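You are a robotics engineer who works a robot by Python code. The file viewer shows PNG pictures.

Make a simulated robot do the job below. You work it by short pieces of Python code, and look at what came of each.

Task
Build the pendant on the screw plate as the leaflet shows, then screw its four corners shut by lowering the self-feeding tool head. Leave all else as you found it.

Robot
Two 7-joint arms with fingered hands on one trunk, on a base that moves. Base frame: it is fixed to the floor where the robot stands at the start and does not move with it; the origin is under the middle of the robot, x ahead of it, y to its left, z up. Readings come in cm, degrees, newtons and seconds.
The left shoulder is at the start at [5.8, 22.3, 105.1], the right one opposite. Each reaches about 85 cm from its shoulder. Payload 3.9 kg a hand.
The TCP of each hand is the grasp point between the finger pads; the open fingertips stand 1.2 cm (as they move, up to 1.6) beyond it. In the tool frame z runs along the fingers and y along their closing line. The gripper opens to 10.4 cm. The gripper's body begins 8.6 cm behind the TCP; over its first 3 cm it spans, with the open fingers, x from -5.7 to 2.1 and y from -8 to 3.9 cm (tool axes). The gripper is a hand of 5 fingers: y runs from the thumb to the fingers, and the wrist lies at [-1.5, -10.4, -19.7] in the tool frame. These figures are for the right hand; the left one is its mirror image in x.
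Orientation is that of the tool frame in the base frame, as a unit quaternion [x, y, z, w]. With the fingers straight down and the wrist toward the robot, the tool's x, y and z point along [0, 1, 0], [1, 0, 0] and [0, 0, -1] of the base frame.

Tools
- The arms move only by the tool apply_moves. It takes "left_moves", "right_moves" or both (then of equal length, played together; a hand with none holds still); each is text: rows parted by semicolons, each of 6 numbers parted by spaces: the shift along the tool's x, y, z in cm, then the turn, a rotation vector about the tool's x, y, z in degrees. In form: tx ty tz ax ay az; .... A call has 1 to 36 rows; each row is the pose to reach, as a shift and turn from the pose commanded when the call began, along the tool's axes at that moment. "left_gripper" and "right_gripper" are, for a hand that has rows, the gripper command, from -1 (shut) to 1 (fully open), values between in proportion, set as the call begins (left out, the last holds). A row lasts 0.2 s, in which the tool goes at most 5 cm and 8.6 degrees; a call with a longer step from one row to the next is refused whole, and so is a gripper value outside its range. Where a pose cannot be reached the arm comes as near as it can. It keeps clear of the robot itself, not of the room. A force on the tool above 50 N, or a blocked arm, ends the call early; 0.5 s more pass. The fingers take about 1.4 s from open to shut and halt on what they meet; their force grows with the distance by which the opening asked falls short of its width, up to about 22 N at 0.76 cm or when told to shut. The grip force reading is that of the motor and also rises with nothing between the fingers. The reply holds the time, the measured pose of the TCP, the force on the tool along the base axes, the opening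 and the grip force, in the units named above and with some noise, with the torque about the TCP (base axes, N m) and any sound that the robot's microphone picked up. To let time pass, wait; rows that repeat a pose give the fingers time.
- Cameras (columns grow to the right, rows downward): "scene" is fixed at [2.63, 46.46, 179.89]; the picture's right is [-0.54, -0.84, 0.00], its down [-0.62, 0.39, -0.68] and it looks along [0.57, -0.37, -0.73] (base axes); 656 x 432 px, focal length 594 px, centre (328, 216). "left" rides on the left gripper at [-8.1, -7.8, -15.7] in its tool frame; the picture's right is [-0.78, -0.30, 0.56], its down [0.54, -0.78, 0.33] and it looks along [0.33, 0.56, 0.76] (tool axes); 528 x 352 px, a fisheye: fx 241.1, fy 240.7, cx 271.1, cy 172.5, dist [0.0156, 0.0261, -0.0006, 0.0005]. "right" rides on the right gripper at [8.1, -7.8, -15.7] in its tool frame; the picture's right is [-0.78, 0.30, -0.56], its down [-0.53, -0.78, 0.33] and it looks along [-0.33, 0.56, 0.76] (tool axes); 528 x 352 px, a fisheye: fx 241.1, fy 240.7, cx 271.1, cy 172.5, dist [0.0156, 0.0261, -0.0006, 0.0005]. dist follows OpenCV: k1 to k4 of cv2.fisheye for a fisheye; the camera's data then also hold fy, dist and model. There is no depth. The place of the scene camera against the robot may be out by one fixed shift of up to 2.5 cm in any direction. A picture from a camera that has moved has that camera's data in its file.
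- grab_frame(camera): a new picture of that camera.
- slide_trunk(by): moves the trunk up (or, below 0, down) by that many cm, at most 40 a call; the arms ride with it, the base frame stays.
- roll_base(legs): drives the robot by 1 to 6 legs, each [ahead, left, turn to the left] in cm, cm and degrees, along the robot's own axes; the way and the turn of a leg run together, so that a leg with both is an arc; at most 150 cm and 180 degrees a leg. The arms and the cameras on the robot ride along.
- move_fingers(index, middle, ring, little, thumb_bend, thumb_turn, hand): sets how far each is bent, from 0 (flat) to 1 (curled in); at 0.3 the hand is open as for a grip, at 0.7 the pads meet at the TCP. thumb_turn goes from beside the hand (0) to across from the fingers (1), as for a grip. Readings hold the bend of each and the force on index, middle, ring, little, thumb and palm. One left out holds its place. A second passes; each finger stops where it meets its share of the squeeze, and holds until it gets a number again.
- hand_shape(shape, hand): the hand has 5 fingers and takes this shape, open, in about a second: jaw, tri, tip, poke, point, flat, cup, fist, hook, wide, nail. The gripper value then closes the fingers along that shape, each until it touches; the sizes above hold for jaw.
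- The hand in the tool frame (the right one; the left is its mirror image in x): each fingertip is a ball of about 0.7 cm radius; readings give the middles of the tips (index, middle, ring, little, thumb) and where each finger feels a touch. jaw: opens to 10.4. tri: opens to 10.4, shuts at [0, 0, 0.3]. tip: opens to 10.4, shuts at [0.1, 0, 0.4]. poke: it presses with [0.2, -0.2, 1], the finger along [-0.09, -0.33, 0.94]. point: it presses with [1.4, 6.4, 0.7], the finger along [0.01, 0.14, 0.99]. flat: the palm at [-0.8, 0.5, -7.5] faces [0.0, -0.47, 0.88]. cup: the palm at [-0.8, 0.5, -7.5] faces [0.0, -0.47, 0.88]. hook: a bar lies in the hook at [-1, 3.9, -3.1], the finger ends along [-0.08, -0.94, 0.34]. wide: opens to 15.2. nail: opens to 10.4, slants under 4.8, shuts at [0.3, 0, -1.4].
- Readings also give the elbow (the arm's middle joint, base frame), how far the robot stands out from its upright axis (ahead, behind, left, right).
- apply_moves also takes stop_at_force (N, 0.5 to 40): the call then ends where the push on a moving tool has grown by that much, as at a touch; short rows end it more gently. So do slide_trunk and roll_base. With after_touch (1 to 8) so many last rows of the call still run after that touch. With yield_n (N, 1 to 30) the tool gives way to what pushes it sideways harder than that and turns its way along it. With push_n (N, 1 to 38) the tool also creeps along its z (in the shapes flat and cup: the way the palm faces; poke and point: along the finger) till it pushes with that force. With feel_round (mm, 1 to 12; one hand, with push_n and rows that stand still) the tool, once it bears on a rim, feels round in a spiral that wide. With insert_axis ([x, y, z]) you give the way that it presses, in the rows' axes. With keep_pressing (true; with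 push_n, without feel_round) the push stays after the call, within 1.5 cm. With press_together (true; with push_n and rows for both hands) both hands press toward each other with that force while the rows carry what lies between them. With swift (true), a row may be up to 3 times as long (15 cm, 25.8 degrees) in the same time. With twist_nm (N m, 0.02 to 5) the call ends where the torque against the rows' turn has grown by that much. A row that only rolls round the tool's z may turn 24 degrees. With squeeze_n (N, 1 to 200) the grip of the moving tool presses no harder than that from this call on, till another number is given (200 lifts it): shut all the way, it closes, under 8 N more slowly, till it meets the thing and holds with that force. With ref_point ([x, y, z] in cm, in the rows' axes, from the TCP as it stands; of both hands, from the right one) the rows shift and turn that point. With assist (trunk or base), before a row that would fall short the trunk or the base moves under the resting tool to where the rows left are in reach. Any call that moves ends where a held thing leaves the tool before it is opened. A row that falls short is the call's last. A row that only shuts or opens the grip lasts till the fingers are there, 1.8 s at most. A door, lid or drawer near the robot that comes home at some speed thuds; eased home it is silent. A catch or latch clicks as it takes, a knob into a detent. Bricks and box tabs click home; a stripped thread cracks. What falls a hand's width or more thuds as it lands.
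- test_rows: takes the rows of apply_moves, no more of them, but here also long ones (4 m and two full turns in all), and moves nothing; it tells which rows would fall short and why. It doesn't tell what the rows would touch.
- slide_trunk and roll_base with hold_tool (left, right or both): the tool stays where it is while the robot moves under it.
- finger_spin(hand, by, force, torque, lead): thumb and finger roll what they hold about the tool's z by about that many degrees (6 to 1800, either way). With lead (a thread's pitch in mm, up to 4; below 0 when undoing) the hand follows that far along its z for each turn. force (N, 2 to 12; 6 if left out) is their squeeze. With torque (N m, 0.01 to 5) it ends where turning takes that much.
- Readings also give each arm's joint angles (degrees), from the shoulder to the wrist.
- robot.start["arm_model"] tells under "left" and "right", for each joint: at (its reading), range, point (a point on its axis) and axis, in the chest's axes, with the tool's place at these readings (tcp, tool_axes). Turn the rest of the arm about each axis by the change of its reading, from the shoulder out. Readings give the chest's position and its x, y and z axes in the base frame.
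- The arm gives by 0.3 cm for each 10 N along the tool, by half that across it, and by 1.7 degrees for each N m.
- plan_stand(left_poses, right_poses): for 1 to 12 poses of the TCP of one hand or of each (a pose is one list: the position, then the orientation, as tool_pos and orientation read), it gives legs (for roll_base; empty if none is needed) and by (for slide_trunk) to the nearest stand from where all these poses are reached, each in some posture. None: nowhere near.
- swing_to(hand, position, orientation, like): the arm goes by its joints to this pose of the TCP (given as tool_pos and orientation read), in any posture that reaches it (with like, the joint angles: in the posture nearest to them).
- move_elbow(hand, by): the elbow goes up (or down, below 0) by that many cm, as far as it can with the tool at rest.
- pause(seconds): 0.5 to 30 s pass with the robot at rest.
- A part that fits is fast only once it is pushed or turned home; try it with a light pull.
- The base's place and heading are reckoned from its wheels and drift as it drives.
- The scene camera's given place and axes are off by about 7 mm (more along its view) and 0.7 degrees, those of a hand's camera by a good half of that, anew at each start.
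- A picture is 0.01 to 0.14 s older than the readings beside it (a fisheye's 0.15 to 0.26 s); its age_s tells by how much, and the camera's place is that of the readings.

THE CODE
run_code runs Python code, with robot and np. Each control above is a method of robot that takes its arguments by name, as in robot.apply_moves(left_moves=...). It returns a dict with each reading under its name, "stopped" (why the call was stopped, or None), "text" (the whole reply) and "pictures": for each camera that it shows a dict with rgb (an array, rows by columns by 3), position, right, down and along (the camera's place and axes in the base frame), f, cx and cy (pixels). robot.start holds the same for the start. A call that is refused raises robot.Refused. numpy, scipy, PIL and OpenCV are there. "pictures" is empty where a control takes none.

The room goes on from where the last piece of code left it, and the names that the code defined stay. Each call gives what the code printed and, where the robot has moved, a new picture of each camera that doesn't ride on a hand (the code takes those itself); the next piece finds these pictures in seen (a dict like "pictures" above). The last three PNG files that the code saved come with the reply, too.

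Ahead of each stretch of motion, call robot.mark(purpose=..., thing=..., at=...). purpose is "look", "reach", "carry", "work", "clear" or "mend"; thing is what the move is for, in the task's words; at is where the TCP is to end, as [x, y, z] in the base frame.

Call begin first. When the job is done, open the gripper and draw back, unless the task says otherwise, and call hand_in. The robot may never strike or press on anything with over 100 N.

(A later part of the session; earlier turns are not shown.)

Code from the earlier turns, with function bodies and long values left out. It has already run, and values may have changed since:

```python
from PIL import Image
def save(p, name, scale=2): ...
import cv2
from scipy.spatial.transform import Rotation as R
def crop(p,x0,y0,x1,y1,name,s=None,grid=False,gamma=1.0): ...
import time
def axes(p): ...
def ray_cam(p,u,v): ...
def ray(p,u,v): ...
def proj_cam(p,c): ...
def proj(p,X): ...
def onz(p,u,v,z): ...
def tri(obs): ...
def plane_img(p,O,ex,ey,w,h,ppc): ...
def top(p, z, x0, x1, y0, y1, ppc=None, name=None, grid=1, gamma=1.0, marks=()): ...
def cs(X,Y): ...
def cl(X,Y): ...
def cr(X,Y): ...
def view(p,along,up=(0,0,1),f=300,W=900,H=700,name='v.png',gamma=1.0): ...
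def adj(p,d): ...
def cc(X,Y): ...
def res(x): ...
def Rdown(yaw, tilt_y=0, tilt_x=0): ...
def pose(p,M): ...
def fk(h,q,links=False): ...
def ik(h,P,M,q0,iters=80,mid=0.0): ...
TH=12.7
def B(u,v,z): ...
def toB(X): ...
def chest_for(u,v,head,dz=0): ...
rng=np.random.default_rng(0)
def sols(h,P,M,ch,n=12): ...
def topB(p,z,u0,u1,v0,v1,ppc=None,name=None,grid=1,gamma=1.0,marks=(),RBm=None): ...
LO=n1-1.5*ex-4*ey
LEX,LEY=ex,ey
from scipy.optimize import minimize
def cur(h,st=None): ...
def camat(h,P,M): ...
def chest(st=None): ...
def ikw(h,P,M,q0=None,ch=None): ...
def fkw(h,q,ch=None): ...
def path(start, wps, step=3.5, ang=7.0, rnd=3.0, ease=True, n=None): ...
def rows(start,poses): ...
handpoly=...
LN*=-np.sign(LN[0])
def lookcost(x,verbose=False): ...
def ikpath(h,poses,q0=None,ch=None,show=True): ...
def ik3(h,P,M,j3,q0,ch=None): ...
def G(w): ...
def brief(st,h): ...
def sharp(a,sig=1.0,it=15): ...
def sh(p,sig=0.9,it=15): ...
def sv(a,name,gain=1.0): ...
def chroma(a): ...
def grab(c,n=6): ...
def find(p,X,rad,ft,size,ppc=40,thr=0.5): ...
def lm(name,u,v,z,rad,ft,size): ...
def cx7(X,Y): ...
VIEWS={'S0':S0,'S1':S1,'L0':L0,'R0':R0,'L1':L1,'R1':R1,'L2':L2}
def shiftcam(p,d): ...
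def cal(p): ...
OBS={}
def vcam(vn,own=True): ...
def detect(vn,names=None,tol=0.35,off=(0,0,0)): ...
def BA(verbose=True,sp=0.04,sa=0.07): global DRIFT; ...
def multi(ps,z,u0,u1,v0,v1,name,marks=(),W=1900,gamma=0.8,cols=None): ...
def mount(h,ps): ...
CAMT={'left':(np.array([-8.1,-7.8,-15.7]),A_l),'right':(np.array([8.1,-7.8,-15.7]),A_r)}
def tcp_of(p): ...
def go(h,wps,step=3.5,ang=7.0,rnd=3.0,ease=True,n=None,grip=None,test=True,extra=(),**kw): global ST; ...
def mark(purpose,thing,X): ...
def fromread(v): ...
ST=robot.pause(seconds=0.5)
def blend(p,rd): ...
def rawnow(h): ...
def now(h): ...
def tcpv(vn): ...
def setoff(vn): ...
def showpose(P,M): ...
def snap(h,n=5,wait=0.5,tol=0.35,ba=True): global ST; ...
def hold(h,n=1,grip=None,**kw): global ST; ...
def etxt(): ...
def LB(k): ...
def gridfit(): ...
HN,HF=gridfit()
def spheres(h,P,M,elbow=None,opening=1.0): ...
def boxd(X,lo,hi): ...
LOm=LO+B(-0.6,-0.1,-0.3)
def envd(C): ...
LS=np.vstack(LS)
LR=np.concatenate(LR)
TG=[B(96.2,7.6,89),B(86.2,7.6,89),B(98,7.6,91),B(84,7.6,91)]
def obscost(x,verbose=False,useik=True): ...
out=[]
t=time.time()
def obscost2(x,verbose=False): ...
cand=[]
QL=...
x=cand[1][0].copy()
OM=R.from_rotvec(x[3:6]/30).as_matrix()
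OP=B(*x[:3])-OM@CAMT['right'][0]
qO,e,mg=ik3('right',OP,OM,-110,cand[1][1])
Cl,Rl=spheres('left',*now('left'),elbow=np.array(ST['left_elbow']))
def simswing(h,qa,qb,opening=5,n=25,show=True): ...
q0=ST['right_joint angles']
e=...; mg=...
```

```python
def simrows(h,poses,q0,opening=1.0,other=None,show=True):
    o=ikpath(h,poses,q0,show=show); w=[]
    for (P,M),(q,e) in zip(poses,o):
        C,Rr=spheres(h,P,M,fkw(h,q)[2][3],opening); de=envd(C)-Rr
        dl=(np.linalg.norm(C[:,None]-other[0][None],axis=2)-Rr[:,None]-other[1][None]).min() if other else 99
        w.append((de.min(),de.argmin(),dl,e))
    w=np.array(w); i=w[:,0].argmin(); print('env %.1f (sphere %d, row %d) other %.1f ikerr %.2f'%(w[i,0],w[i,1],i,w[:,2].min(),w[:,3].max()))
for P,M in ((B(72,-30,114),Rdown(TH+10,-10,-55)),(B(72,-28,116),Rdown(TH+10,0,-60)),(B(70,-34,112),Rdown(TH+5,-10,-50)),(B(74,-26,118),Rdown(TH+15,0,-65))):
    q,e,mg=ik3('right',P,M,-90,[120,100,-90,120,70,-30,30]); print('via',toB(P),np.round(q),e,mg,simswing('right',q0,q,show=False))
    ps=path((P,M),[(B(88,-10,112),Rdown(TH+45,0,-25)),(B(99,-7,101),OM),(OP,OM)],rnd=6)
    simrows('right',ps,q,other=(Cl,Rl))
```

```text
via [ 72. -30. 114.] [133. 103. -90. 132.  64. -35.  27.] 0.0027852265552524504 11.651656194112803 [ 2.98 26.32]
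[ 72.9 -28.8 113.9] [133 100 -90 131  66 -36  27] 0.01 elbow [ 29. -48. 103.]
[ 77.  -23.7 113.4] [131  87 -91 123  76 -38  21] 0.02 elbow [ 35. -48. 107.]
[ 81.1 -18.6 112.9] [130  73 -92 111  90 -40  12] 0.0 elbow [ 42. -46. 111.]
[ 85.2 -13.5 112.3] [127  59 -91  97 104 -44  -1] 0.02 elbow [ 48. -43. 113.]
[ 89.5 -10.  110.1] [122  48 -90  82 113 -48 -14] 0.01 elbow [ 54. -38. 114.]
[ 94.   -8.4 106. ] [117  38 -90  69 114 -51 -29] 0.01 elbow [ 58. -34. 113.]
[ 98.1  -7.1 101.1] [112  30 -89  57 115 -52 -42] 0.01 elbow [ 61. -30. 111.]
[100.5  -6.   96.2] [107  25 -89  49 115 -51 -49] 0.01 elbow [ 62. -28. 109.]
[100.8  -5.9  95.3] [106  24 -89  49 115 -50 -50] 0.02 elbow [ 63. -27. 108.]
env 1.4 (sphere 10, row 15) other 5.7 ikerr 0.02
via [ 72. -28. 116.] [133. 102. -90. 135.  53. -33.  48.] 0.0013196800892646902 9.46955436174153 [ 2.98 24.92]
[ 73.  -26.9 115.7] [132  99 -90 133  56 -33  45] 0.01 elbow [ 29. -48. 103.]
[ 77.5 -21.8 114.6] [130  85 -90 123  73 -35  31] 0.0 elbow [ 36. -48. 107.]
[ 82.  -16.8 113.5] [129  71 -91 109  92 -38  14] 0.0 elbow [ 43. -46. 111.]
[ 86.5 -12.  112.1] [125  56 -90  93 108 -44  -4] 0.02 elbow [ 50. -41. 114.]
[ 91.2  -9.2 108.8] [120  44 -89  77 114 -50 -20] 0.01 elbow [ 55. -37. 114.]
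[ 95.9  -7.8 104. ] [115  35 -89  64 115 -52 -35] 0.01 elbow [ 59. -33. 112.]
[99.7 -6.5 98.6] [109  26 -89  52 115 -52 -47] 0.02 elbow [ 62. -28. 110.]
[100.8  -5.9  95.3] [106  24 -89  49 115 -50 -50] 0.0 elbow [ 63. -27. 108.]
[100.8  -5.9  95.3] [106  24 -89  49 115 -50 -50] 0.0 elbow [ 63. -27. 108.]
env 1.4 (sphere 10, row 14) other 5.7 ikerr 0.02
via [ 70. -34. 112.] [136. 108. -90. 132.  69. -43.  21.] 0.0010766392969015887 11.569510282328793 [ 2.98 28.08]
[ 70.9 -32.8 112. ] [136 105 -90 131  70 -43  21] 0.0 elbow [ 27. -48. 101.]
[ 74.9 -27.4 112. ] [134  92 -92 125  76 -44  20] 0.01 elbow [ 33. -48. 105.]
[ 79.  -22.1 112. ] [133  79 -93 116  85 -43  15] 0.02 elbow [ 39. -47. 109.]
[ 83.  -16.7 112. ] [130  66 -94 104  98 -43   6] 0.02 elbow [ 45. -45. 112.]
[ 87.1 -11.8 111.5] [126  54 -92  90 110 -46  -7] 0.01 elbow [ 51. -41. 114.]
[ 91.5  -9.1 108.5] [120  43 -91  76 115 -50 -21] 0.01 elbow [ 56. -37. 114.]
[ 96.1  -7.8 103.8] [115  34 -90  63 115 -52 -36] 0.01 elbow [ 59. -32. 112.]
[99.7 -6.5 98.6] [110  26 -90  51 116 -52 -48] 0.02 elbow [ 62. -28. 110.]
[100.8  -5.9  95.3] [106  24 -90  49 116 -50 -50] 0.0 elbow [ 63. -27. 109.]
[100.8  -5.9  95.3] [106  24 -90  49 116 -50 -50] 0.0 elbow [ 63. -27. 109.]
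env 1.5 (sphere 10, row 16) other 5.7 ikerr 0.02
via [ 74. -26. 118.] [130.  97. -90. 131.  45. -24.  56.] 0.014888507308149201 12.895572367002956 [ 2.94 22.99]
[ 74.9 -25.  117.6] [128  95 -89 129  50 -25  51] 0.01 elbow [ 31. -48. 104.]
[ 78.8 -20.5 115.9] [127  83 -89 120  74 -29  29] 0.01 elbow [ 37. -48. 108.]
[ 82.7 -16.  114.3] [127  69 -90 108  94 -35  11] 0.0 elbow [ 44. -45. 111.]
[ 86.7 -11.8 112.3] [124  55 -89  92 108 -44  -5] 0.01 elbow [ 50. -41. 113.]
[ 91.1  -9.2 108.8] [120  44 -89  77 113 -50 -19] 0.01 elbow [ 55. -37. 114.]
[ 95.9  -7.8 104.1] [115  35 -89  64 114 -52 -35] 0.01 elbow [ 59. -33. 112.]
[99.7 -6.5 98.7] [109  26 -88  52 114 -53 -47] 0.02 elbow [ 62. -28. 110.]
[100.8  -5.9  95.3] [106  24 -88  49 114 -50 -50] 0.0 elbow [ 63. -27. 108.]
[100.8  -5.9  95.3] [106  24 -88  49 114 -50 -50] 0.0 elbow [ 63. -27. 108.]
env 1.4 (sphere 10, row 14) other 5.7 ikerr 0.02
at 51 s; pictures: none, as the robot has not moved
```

```python
VP,VM=B(72,-30,114),Rdown(TH+10,-10,-55)
qv,e,mg=ik3('right',VP,VM,-105,[133,103,-90,132,64,-35,27]); print(qv,simswing('right',ST['right_joint angles'],qv,show=False))
mark('look','pin in the plate',OP)
ST=robot.swing_to(hand='right',position=[float(a) for a in VP],orientation=[float(a) for a in R.from_matrix(VM).as_quat()],like=[float(a) for a in qv])
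brief(ST,'right'); etxt()
wp=[(B(88,-10,112.5),Rdown(TH+45,0,-25)),(B(99,-7,102),OM),(OP+[0,0,0.6],OM)]
simrows('right',path(now('right'),wp,rnd=6),ST['right_joint angles'],other=(Cl,Rl))
```

```text
[ 150.67  103.47 -105.    132.35   65.02  -38.73   24.21] [ 2.98 26.32]
right t 56.3 B [ 72.04 -30.   113.95] yaw 23.8 zax [ 0.82  0.04 -0.57] F [0.94 0.09 0.6 ] T [0.01 0.01 0.02] w 10.37 gf 0.0 ff [0.0, 0.0, 0.1, 0.1, 0.0, 0.1]
   q [141.9, 103.5, -97.1, 132.3, 65.4, -37.0, 25.0] elbow [ 28.16 -47.29 101.08] tips [0.48, 5.82, 0.34] [0.01, -5.92, 0.22] stopped: None
[ 73.  -28.9 113.9] [141 100 -98 131  66 -37  25] 0.0 elbow [ 29. -48. 102.]
[ 77.1 -23.8 113.5] [140  86 -99 122  77 -38  21] 0.0 elbow [ 35. -48. 107.]
[ 81.2 -18.6 113.1] [ 138   73 -101  111   92  -38   11] 0.0 elbow [ 41. -46. 112.]
[ 85.3 -13.5 112.7] [133  59 -99  96 109 -41  -2] 0.0 elbow [ 48. -43. 115.]
[ 89.6  -9.9 110.6] [127  47 -96  81 118 -46 -17] 0.01 elbow [ 53. -38. 116.]
[ 94.2  -8.3 106.5] [121  38 -95  68 120 -50 -31] 0.01 elbow [ 58. -34. 115.]
[ 98.3  -7.1 101.7] [115  29 -95  56 120 -51 -44] 0.01 elbow [ 61. -30. 113.]
[100.6  -6.   96.8] [110  25 -94  49 120 -49 -51] 0.01 elbow [ 62. -27. 110.]
[100.8  -5.9  95.9] [109  24 -94  48 120 -49 -51] 0.02 elbow [ 62. -27. 110.]
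env 2.2 (sphere 10, row 15) other 5.8 ikerr 0.02
at 56 s; pictures: scene
```

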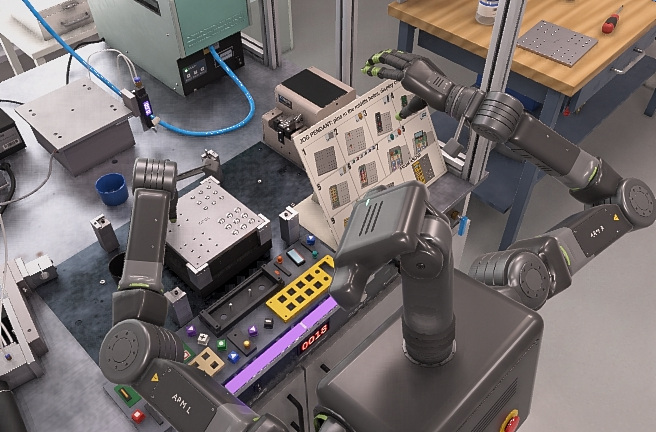

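```python
def go2(wl,wr,gl=None,gr=None,pl=None,pr=None,**kw):
    global ST
    sl,sr=now('left'),now('right')
    pl=pl or path(sl,wl,rnd=4); pr=pr or path(sr,wr,rnd=5)
    n=max(len(pl),len(pr)); pl=pl+[pl[-1]]*(n-len(pl)); pr=pr+[pr[-1]]*(n-len(pr))
    a=dict(left_moves=rows(sl,pl),right_moves=rows(sr,pr)); t=robot.test_rows(**a)['text']
    if not t.startswith('every'): print(t); raise RuntimeError('out of reach')
    if gl is not None: a['left_gripper']=gl
    if gr is not None: a['right_gripper']=gr
    ST=robot.apply_moves(**a,**kw); brief(ST,'left'); brief(ST,'right'); etxt()
P,M=now('left')
go2([(P+[0,0,0.35],M)],wp,gr=G(1.2))
vl=snap('left'); vr=snap('right',wait=0,n=10,tol=0.5)
crop(VIEWS[vr],0,0,528,352,'a.png',grid=20)
uv=proj(vcam(vr),B(*HF)).astype(int)
crop(sh(VIEWS[vr],0.8,10),uv[0]-45,uv[1]-45,uv[0]+45,uv[1]+30,'b.png',grid=10)
crop(sh(VIEWS[vl],1.0,10),245,170,345,260,'c.png',grid=10,gamma=0.8)
```

```text
left t 60.1 B [95.95  7.89 90.99] yaw -20.2 zax [ 0. -0. -1.] F [1.05 0.58 0.4 ] T [0.01 0.02 0.  ] w 0.44 gf 10.2 ff [9.0, 0.1, 0.0, 0.1, 9.0, 0.0]
   q [91.3, 8.2, -59.5, 60.4, 51.4, -76.6, 24.9] elbow [ 65.06  32.42 101.39] tips [-0.18, 0.9, 0.49] [-0.13, -1.17, 0.29] stopped: None
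right t 60.1 B [100.62  -5.59  96.12] yaw 63.4 zax [ 0.34  0.06 -0.94] F [-0.35  0.28  1.  ] T [0.   0.02 0.  ] w 1.15 gf 0.1 ff [0.1, 0.0, 0.0, 0.0, 0.0, 0.0]
   q [109.5, 25.7, -94.6, 51.4, 120.2, -48.0, -50.0] elbow [ 62.3  -27.3  110.06] tips [0.55, 1.29, 0.4] [0.07, -1.41, 0.32] stopped: None
L10 landmarks 16 TCP [95.9   7.92 91.11] yaw -20.17 zax [-0.001, -0.0016] VD [ 0.03  0.05 -0.06  0.03 -0.02  0.  ] F [-0.39  0.09 -0.6 ] w 0.44
R11 landmarks 18 TCP [100.68  -5.58  96.14] yaw 63.47 zax [0.3385, 0.0621] VD [-0.03  0.   -0.03  0.    0.01  0.01] F [-0.03  0.31  0.3 ] w 1.15
at 61 s; pictures: scene, a.png, b.png, c.png
```

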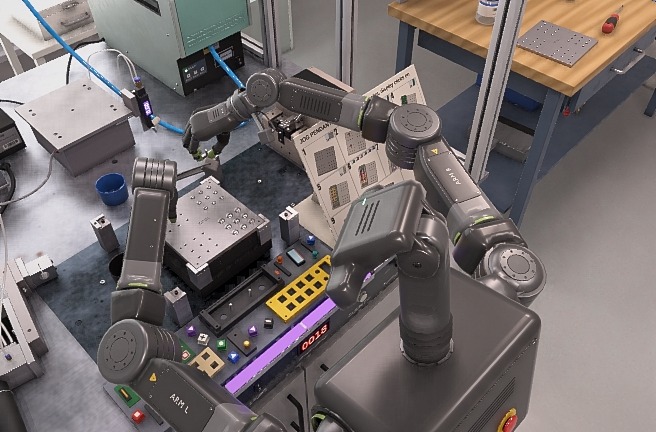

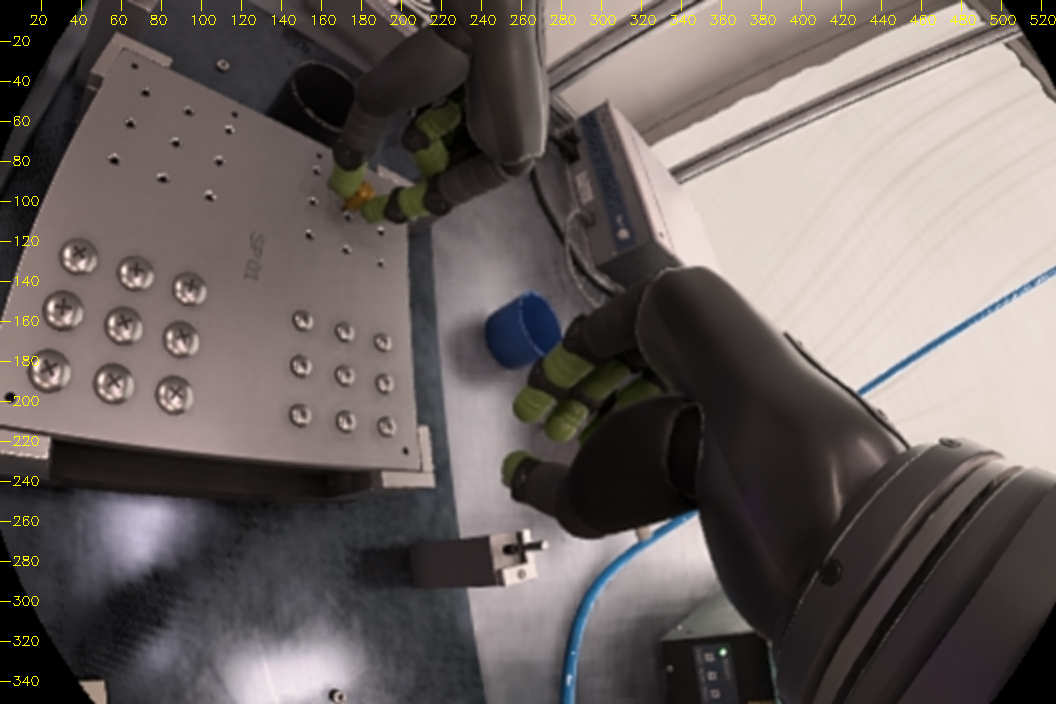

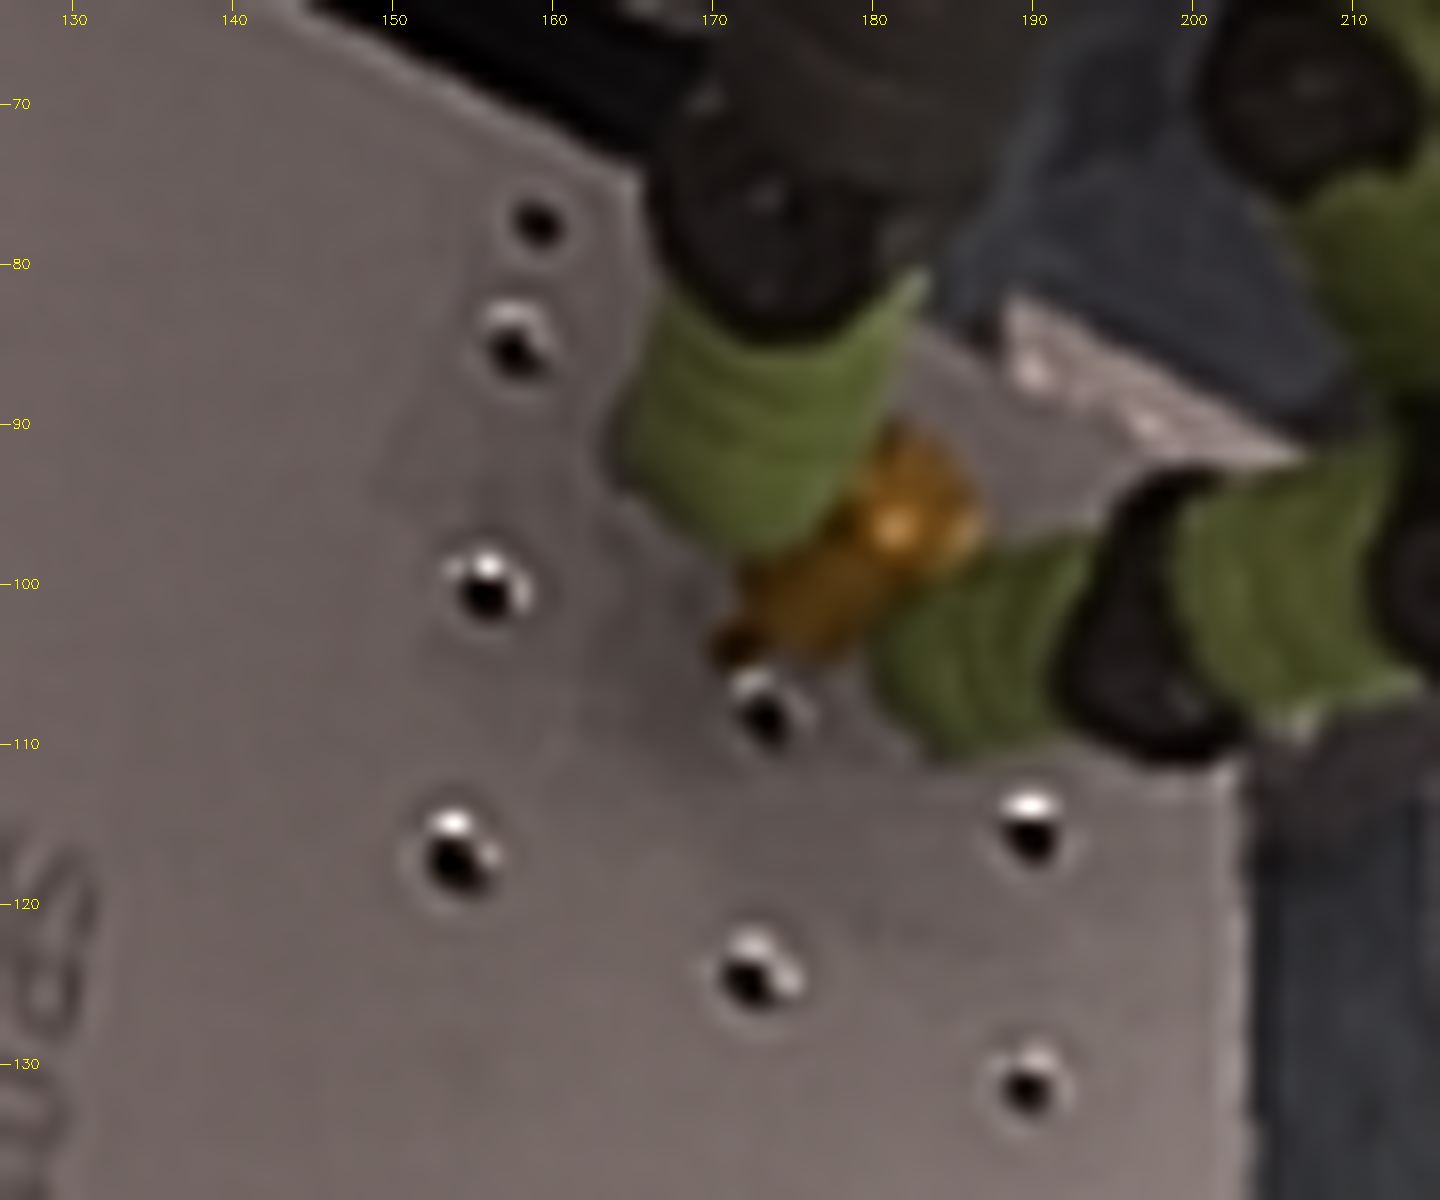

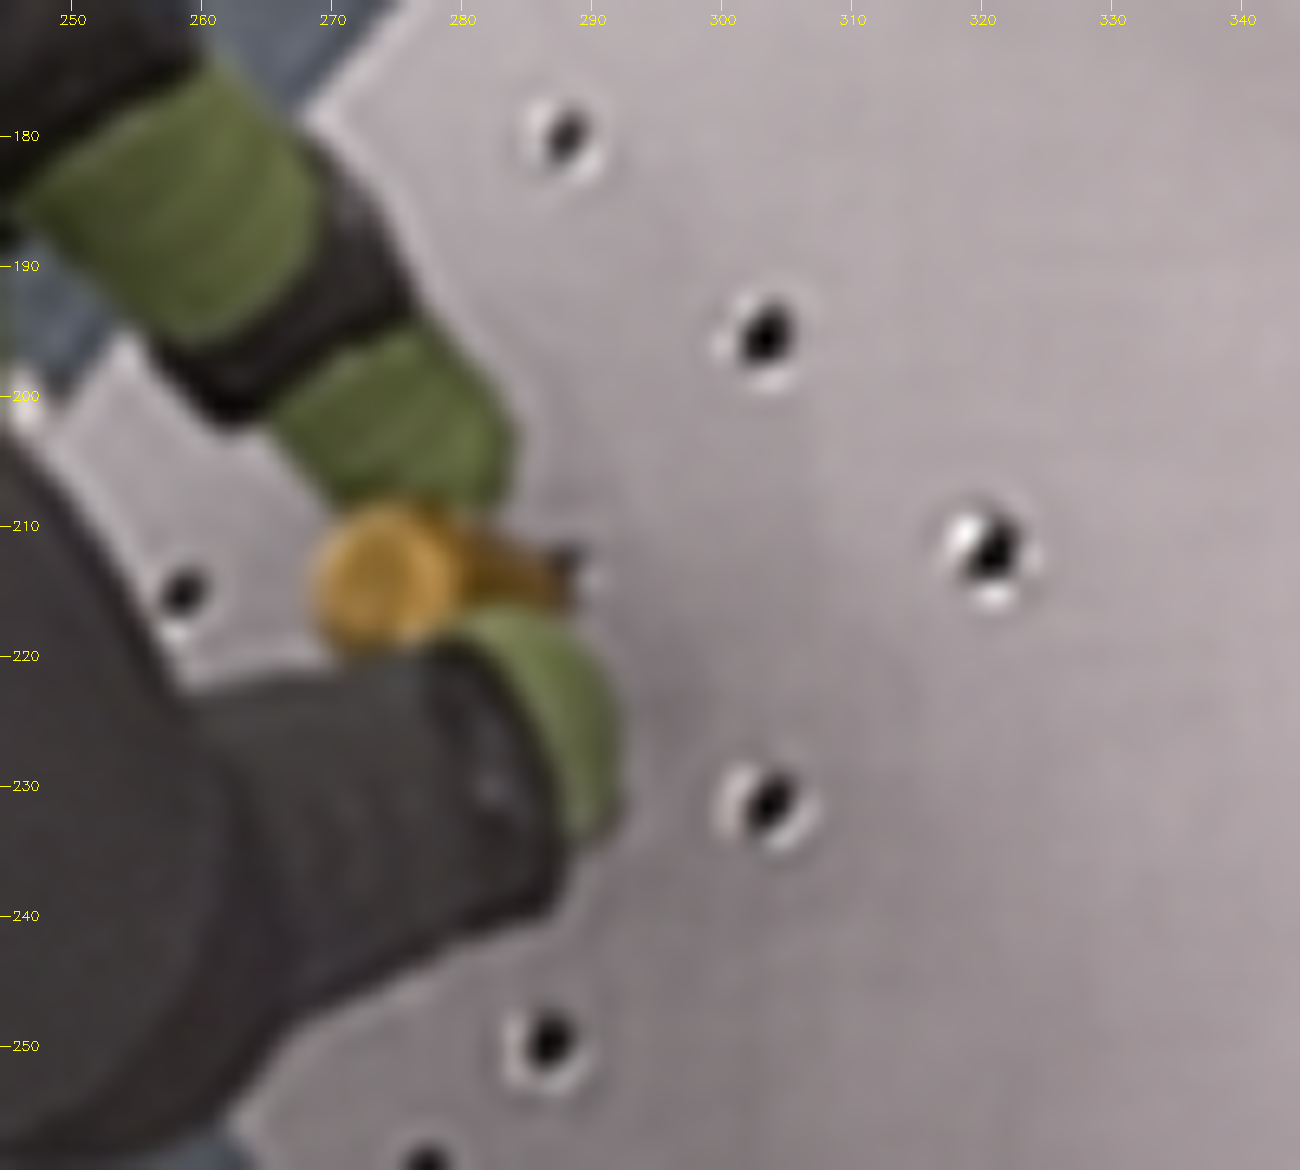

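```python
BA(True,0.06,0.06); setoff(vl); HN,HF=gridfit()
cl_,cr_=vcam(vl),vcam(vr); P,M=tcpv(vl)
top_,e=tri([(cl_,274.3,214.6),(cr_,182.7,94.8)]); print('top',toB(top_),e,(top_-P)@M)
for z in (88.6,88.75,88.9):
    t_=onz(cr_,171.4,104.2,z); print('tip',toB(t_),proj(cl_,t_),(t_-P)@M,np.linalg.norm(t_-top_))
print('hole in right',proj(cr_,B(*HF)),'vertical',proj(cr_,top_-[0,0,1]),proj(cr_,top_-[0,0,2]))
def overlay(p,X,half,name,pts=(),lines=(),sig=0.8,gamma=0.7,size=1000):
    uv=proj(p,X); x0,y0=int(uv[0]-half),int(uv[1]-half); s=size/(2*half)
    a=sharp(p['rgbf'],sig,10) if sig else p['rgbf']
    g=(np.arange(size)+.5)/s-.5; mx,my=np.meshgrid((x0+g).astype(np.float32),(y0+g).astype(np.float32))
    a=(np.clip(cv2.remap(a,mx,my,cv2.INTER_CUBIC)/255,0,1)**gamma*255).astype(np.uint8)
    f=lambda X:(proj(p,X)-[x0,y0]+.5)*s
    st=10 if half>20 else 5
    for x in range((x0//st+1)*st,x0+2*half,st): U=int((x-x0+.5)*s); cv2.line(a,(U,0),(U,8),(255,255,0),1); cv2.putText(a,str(x),(U-12,22),0,0.45,(255,255,0),1)
    for y in range((y0//st+1)*st,y0+2*half,st): U=int((y-y0+.5)*s); cv2.line(a,(0,U),(8,U),(255,255,0),1); cv2.putText(a,str(y),(10,U+4),0,0.45,(255,255,0),1)
    for X_ in pts: cv2.drawMarker(a,tuple(int(v) for v in f(X_)),(255,0,0),cv2.MARKER_CROSS,12,1)
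    for L in lines: cv2.polylines(a,[f(np.array(L)).astype(np.int32)],False,(0,255,255),1)
    if name: Image.fromarray(a).save(name)
    return a
def circ(C,ax,r):
    ax=np.array(ax,float)/np.linalg.norm(ax); a=np.cross(ax,[1,0,0]); a/=np.linalg.norm(a); b=np.cross(ax,a); t=np.linspace(0,2*np.pi,40)[:,None]
    return C+r*(np.cos(t)*a+np.sin(t)*b)
tp=onz(cr_,171.4,104.2,88.8); ax=(tp-top_)/np.linalg.norm(tp-top_)
ln=[circ(top_,ax,0.5),circ(top_+ax*1.05,ax,0.5),circ(tp,ax,0.16)]
Image.fromarray(np.hstack([overlay(c,(tp+top_)/2,18,None,pts=[B(*HF)],lines=ln,size=900) for c in (cl_,cr_)])).save('a.png')
```

```text
scene [ 0.59 -0.44 -0.62 -0.26  0.38 -0.33] [0.24 0.27 0.19 0.12 0.11 0.08]
left [-0.22  0.17  0.01  0.3  -0.36  0.18] [0.09 0.09 0.14 0.08 0.08 0.07]
right [ 0.05 -0.19 -0.14  0.1   0.08 -0.18] [0.13 0.08 0.13 0.1  0.11 0.09]
drift [-0.5  -0.31  0.03]
S0 61 med px 0.08 None ['kblue1']
S1 66 med px 0.07 None []
L0 56 med px 0.13 [-0.01  0.   -0.   -0.01 -0.01 -0.01] []
R0 28 med px 0.06 [ 0.    0.01  0.    0.   -0.    0.03] []
L1 23 med px 0.08 [ 0.02 -0.03 -0.   -0.01 -0.01  0.01] []
R1 47 med px 0.12 [ 0.03 -0.02  0.02  0.   -0.   -0.05] []
L2 48 med px 0.10 [ 0.01  0.05  0.01  0.01 -0.02 -0.01] []
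L4 28 med px 0.05 [-0.01 -0.    0.03  0.02  0.01  0.  ] ['kgreen']
L5 44 med px 0.07 [ 0.03  0.   -0.04 -0.01 -0.01 -0.01] []
L6 44 med px 0.08 [ 0.02 -0.03  0.01  0.01  0.01  0.04] ['kgreen']
L7 15 med px 0.09 [-0.06 -0.03  0.02 -0.01  0.03 -0.  ] []
L8 14 med px 0.11 [-0.03  0.01  0.05 -0.    0.01 -0.01] []
L9 15 med px 0.11 [-0.   -0.02 -0.02 -0.01 -0.   -0.01] []
L10 16 med px 0.10 [ 0.01  0.05 -0.06  0.03 -0.01  0.  ] []
R11 18 med px 0.16 [-0.03  0.   -0.03  0.    0.01  0.01] []
grid [[86.32604629783798, 7.738137545153544, 88.68972473197782], [96.3390259119331, 7.76702442097435, 88.67991662257798], [2.3011218203791954, 0.004445072930566883, 0.0006137368719455443], [-0.004876426700313918, -2.1882680001973256, 0.008897807433181101]] [0.03 0.01 0.02]
top [95.98  8.09 90.87] [array([-0.1, -0.1]), array([-0.1, -0. ])] [0.17 0.   0.24]
tip [96.06  8.35 88.6 ] [285.63 220.88] [ 0.44 -0.01  2.51] 2.2858332281282903
tip [95.97  8.21 88.75] [286.41 220.08] [ 0.27 -0.04  2.36] 2.1229674481187732
tip [95.88  8.07 88.9 ] [287.2  219.26] [ 0.11 -0.08  2.21] 1.972404540925971
hole in right [173.56 108.86] vertical [177.13  99.72] [171.99 104.48]
at 61 s; pictures: a.png
```

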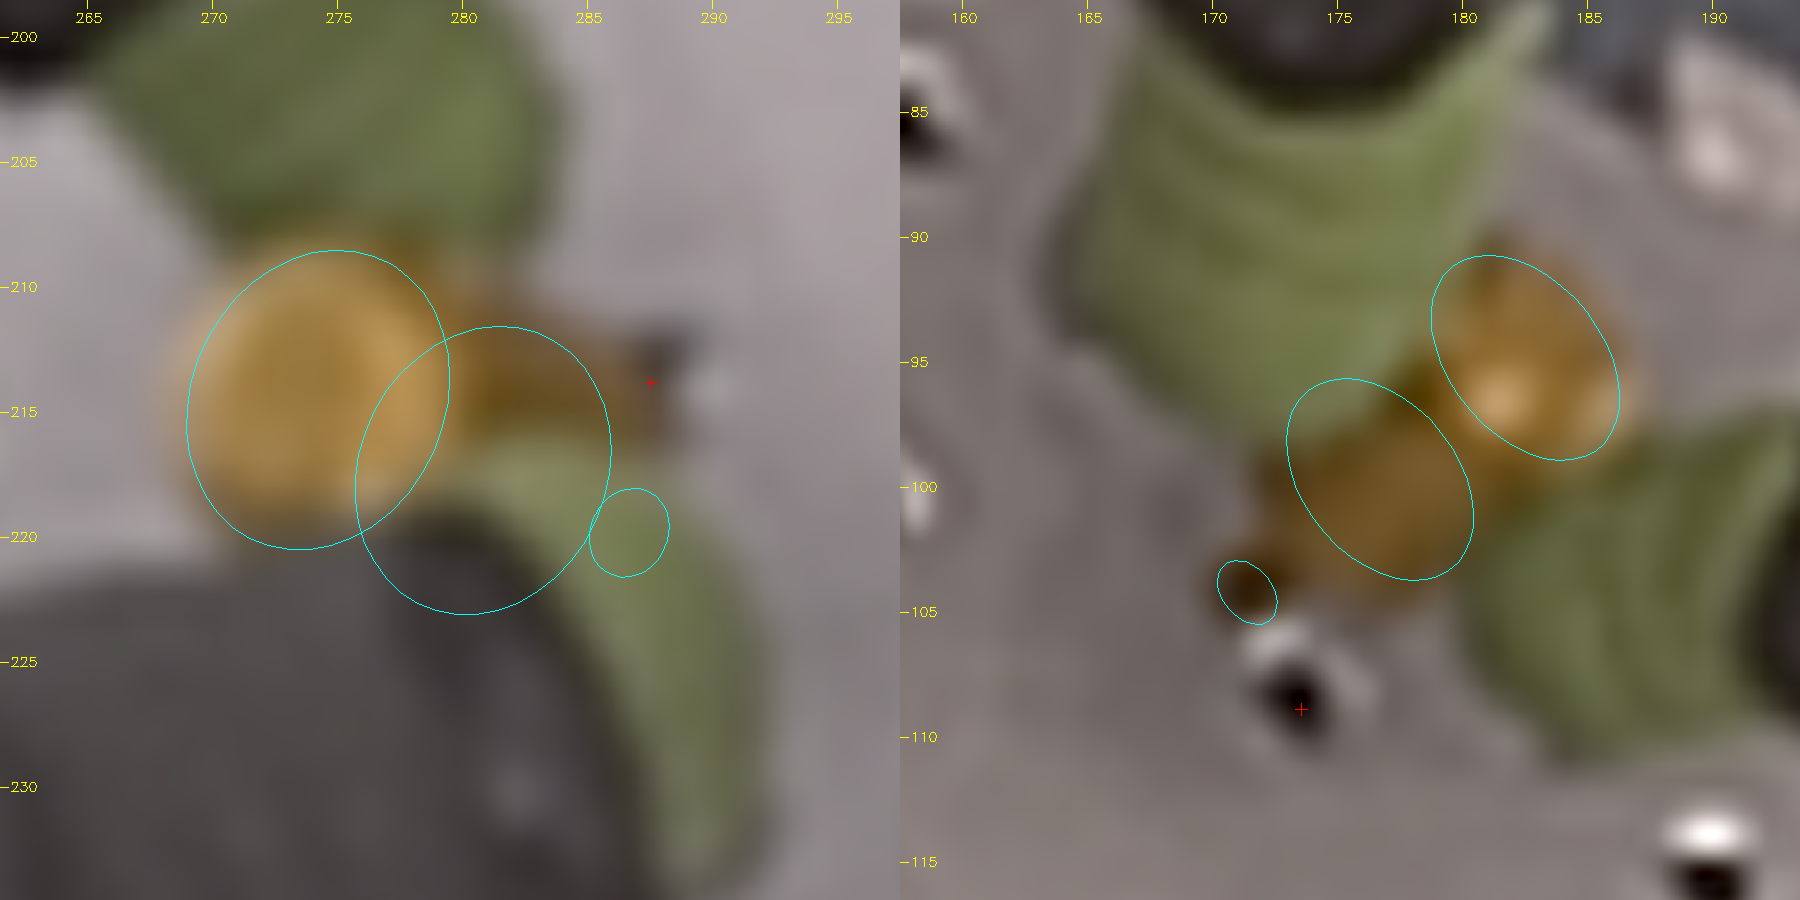

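```python
def slow(h,wps,step=0.25,force=3,**kw):
    return go(h,wps,step=step,rnd=0.1,ease=False,stop_at_force=force,**kw)
P,M=now('left'); print(showpose(P,M))
d=B(*HF)-onz(cr_,171.4,104.2,88.83); d[2]=0; print(toB(d))
mark('mend','pin',P+d-[0,0,1.0])
slow('left',[(P+[0,0,0.25],M),(P+d+[0,0,0.25],M),(P+d+[0,0,-1.1],M)],step=0.2)
vl=snap('left'); vr=snap('right',wait=0,n=8); cl_,cr_=vcam(vl),vcam(vr); HN,HF=gridfit()
Image.fromarray(np.hstack([overlay(c,B(*HF)+[0,0,0.8],18,None,pts=[B(*HF),B(*HF)+[0,0,0.12]],size=900) for c in (cl_,cr_)])).save('a.png')
```

```text
[95.92  7.94 91.11] yaw -20.17 zax [-0.001, -0.0015]
[ 0.42 -0.37  0.  ]
left t 62.8 B [96.32  7.63 91.03] yaw -20.2 zax [-0. -0. -1.] F [-0.21 -0.47  0.9 ] T [0.01 0.03 0.  ] w 0.44 gf 10.6 ff [9.2, 0.0, 0.1, 0.0, 9.6, 0.0]
   q [91.6, 7.0, -59.4, 58.1, 51.3, -75.9, 24.0] elbow [ 64.97  31.6  101.53] tips [-0.18, 0.9, 0.49] [-0.13, -1.17, 0.29] stopped: stopped in row 9 (left hand): the force on the tool changed by as much as was asked; the commanded pose now lies on the row's line, as far along as the tool got
["left joints allow a turn about the tool's z of: [50.0, -60.0]", "stopped in row 9 (left hand): the force on the tool changed by as much as was asked; the commanded pose now lies on the row's line, as far along as the tool got"]
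L12 landmarks 14 TCP [96.34  7.59 91.06] yaw -20.21 zax [0.0005, -0.0023] VD [-0.01 -0.04  0.01 -0.01  0.    0.  ] F [-0.58 -0.28  1.5 ] w 0.44
R13 landmarks 17 TCP [100.67  -5.58  96.16] yaw 63.48 zax [0.3387, 0.0615] VD [-0.   -0.   -0.03 -0.01  0.02  0.  ] F [-0.19 -0.37 -0.2 ] w 1.15
grid [[86.32729930627168, 7.753026232239513, 88.70638206743634], [96.33592969140861, 7.785319748853942, 88.69775356695425], [2.2991339493758183, 0.005126726887217503, 0.0024434610639622752], [-0.0031365679768480927, -2.1864691529358966, 0.007399047439917149]] [0.02 0.01 0.02]
at 63 s; pictures: scene, a.png
```

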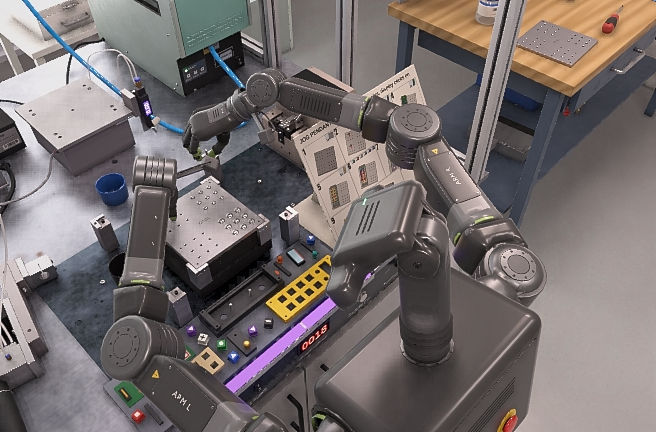

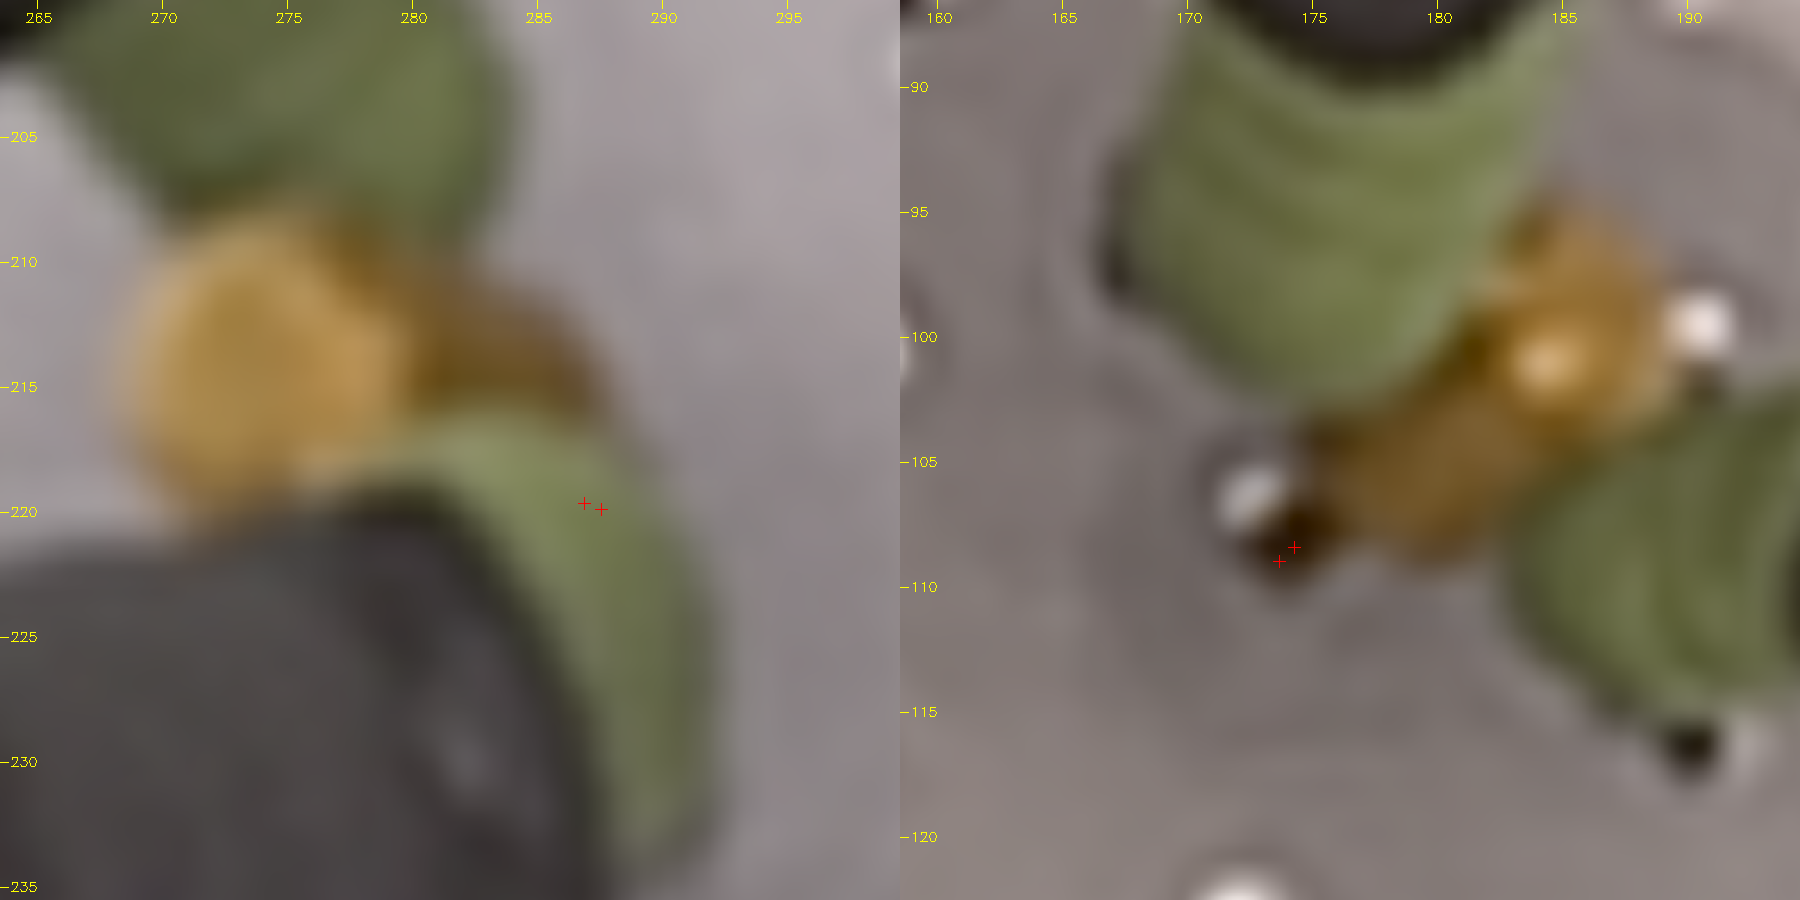

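```python
mark('work','pin',B(96.34,7.59,90.3))
hold('left',8,push_n=8)
vl=snap('left'); vr=snap('right',wait=0,n=8); cl_,cr_=vcam(vl),vcam(vr)
Image.fromarray(np.hstack([overlay(c,B(*HF)+[0,0,0.8],18,None,pts=[B(*HF),B(*HF)+[0,0,0.12]],size=900) for c in (cl_,cr_)])).save('a.png')
print(ST['left_touch'])
```

```text
left t 65.1 B [96.37  7.55 90.88] yaw -20.2 zax [ 0.01 -0.   -1.  ] F [-0.   -0.92  7.6 ] T [-0.02  0.    0.  ] w 0.46 gf 9.9 ff [10.2, 0.1, 0.1, 0.0, 10.3, 0.0]
   q [91.3, 7.1, -59.4, 58.3, 51.0, -75.5, 24.1] elbow [ 64.73  31.66 101.33] tips [-0.16, 0.84, 0.38] [-0.13, -1.17, 0.29] stopped: None
L14 landmarks 14 TCP [96.34  7.57 90.94] yaw -20.24 zax [0.004, -0.0027] VD [-0.06 -0.   -0.04  0.    0.   -0.  ] F [-0.93 -0.51  6.1 ] w 0.46
R15 landmarks 17 TCP [100.65  -5.58  96.16] yaw 63.44 zax [0.3391, 0.0611] VD [-0.02 -0.01 -0.02  0.03 -0.   -0.  ] F [ 0.29 -0.07  0.4 ] w 1.15
[[-0.14, 0.43, 0.36], None, None, None, [-0.01, -0.72, 0.26]]
at 66 s; pictures: scene, a.png
```

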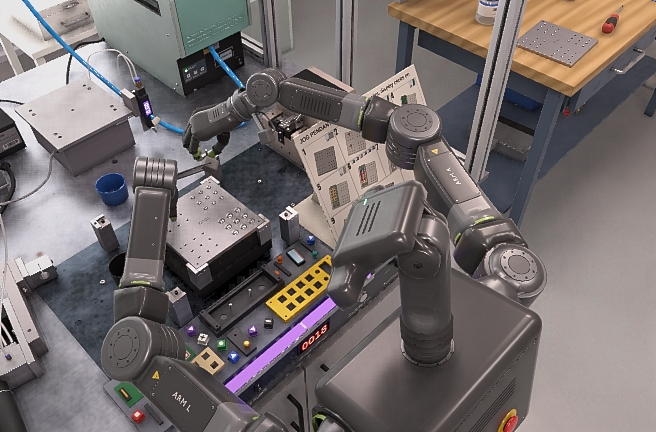

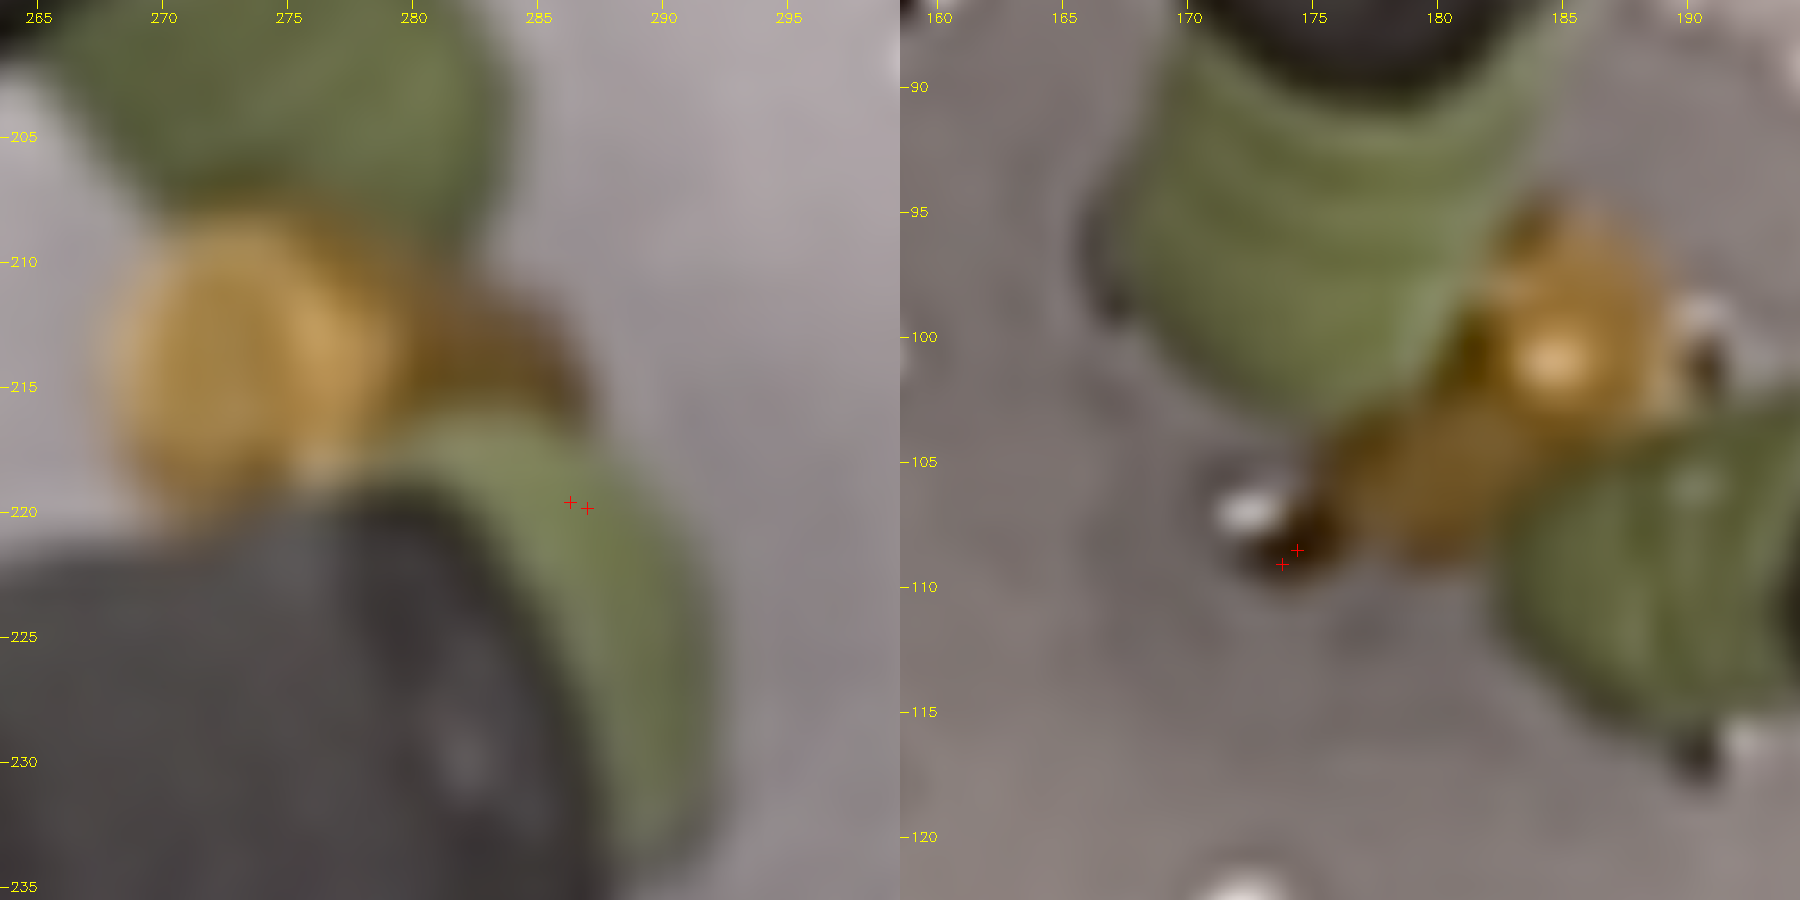

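```python
lm('e0',88.62,11.2,88.75,0.5,'dark',0.28); lm('e1',94.0,11.25,88.75,0.5,'dark',0.28); lm('cFR',99.75,-4.7,88.75,0.5,'dark',0.26)
for vn in OBS:
    old=OBS[vn]; detect(vn,names=['e0','e1','cFR'],tol=0.35); old.update(OBS[vn]); OBS[vn]=old
BA(False,0.06,0.06)
for k in ('e0','e1','cFR','cNL','cNR','cFL'): print(k,LB(k),[v for v in OBS if k in OBS[v]])
HN,HF=gridfit()
multi([vcam(v) for v in ('R11','R13','R15','L7','L10','R1')],88.75,93,99.5,4.5,12,'a.png',marks=[HF],cols=3,gamma=0.7)
for l_,r_,a,b in (('L12','R13',(273.9,214.4),(185.7,99.4)),('L14','R15',(273.2,214.1),(185.8,99.6))):
    X,e=tri([(vcam(l_),*a),(vcam(r_),*b)]); print(toB(X),e,[toB(onz(vcam(r_),174.1,108.8,z)) for z in (88.7,88.8)])
```

```text
e0 [88.6  11.19 88.77] ['S0', 'S1', 'L0', 'R1', 'L4', 'L5', 'L6', 'L7', 'L8', 'L9', 'L10', 'R11', 'L12', 'R13', 'L14', 'R15']
e1 [94.   11.22 88.76] ['S0', 'S1', 'L0', 'R1', 'L7', 'L8', 'L9', 'L10', 'R11', 'L12', 'R13', 'L14', 'R15']
cFR [99.77 -4.65 88.77] ['S0', 'S1', 'R1', 'L7', 'L8', 'L9', 'L10', 'R11', 'L12', 'R13', 'L14', 'R15']
cNL [82.9  11.25 88.77] ['S0', 'S1', 'L0', 'L1', 'R1', 'L5', 'L6', 'R11', 'R13', 'R15']
cNR [82.96 -4.73 88.76] ['S0', 'S1', 'R0', 'R1', 'L2', 'L5', 'L6', 'L7', 'L8', 'L9', 'L10', 'L12', 'L14', 'R15']
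cFL [99.68 11.34 88.75] ['S0', 'S1', 'R1', 'L2', 'R13']
grid [[86.33170873169993, 7.751247810345294, 88.71520762192357], [96.34169427788478, 7.787553761620207, 88.70245775940626], [2.299448528450456, 0.006295669809859483, 0.0011882120259434708], [-0.0037832567727730942, -2.186349515944498, 0.007464670150273128]] [0.03 0.01 0.02]
[96.45  7.78 90.82] [array([-0., -0.]), array([-0., -0.])] [array([96.4 ,  7.83, 88.7 ]), array([96.33,  7.74, 88.8 ])]
[96.44  7.76 90.82] [array([0.1, 0.1]), array([0.1, 0. ])] [array([96.37,  7.83, 88.7 ]), array([96.3 ,  7.74, 88.8 ])]
at 66 s; pictures: a.png
```

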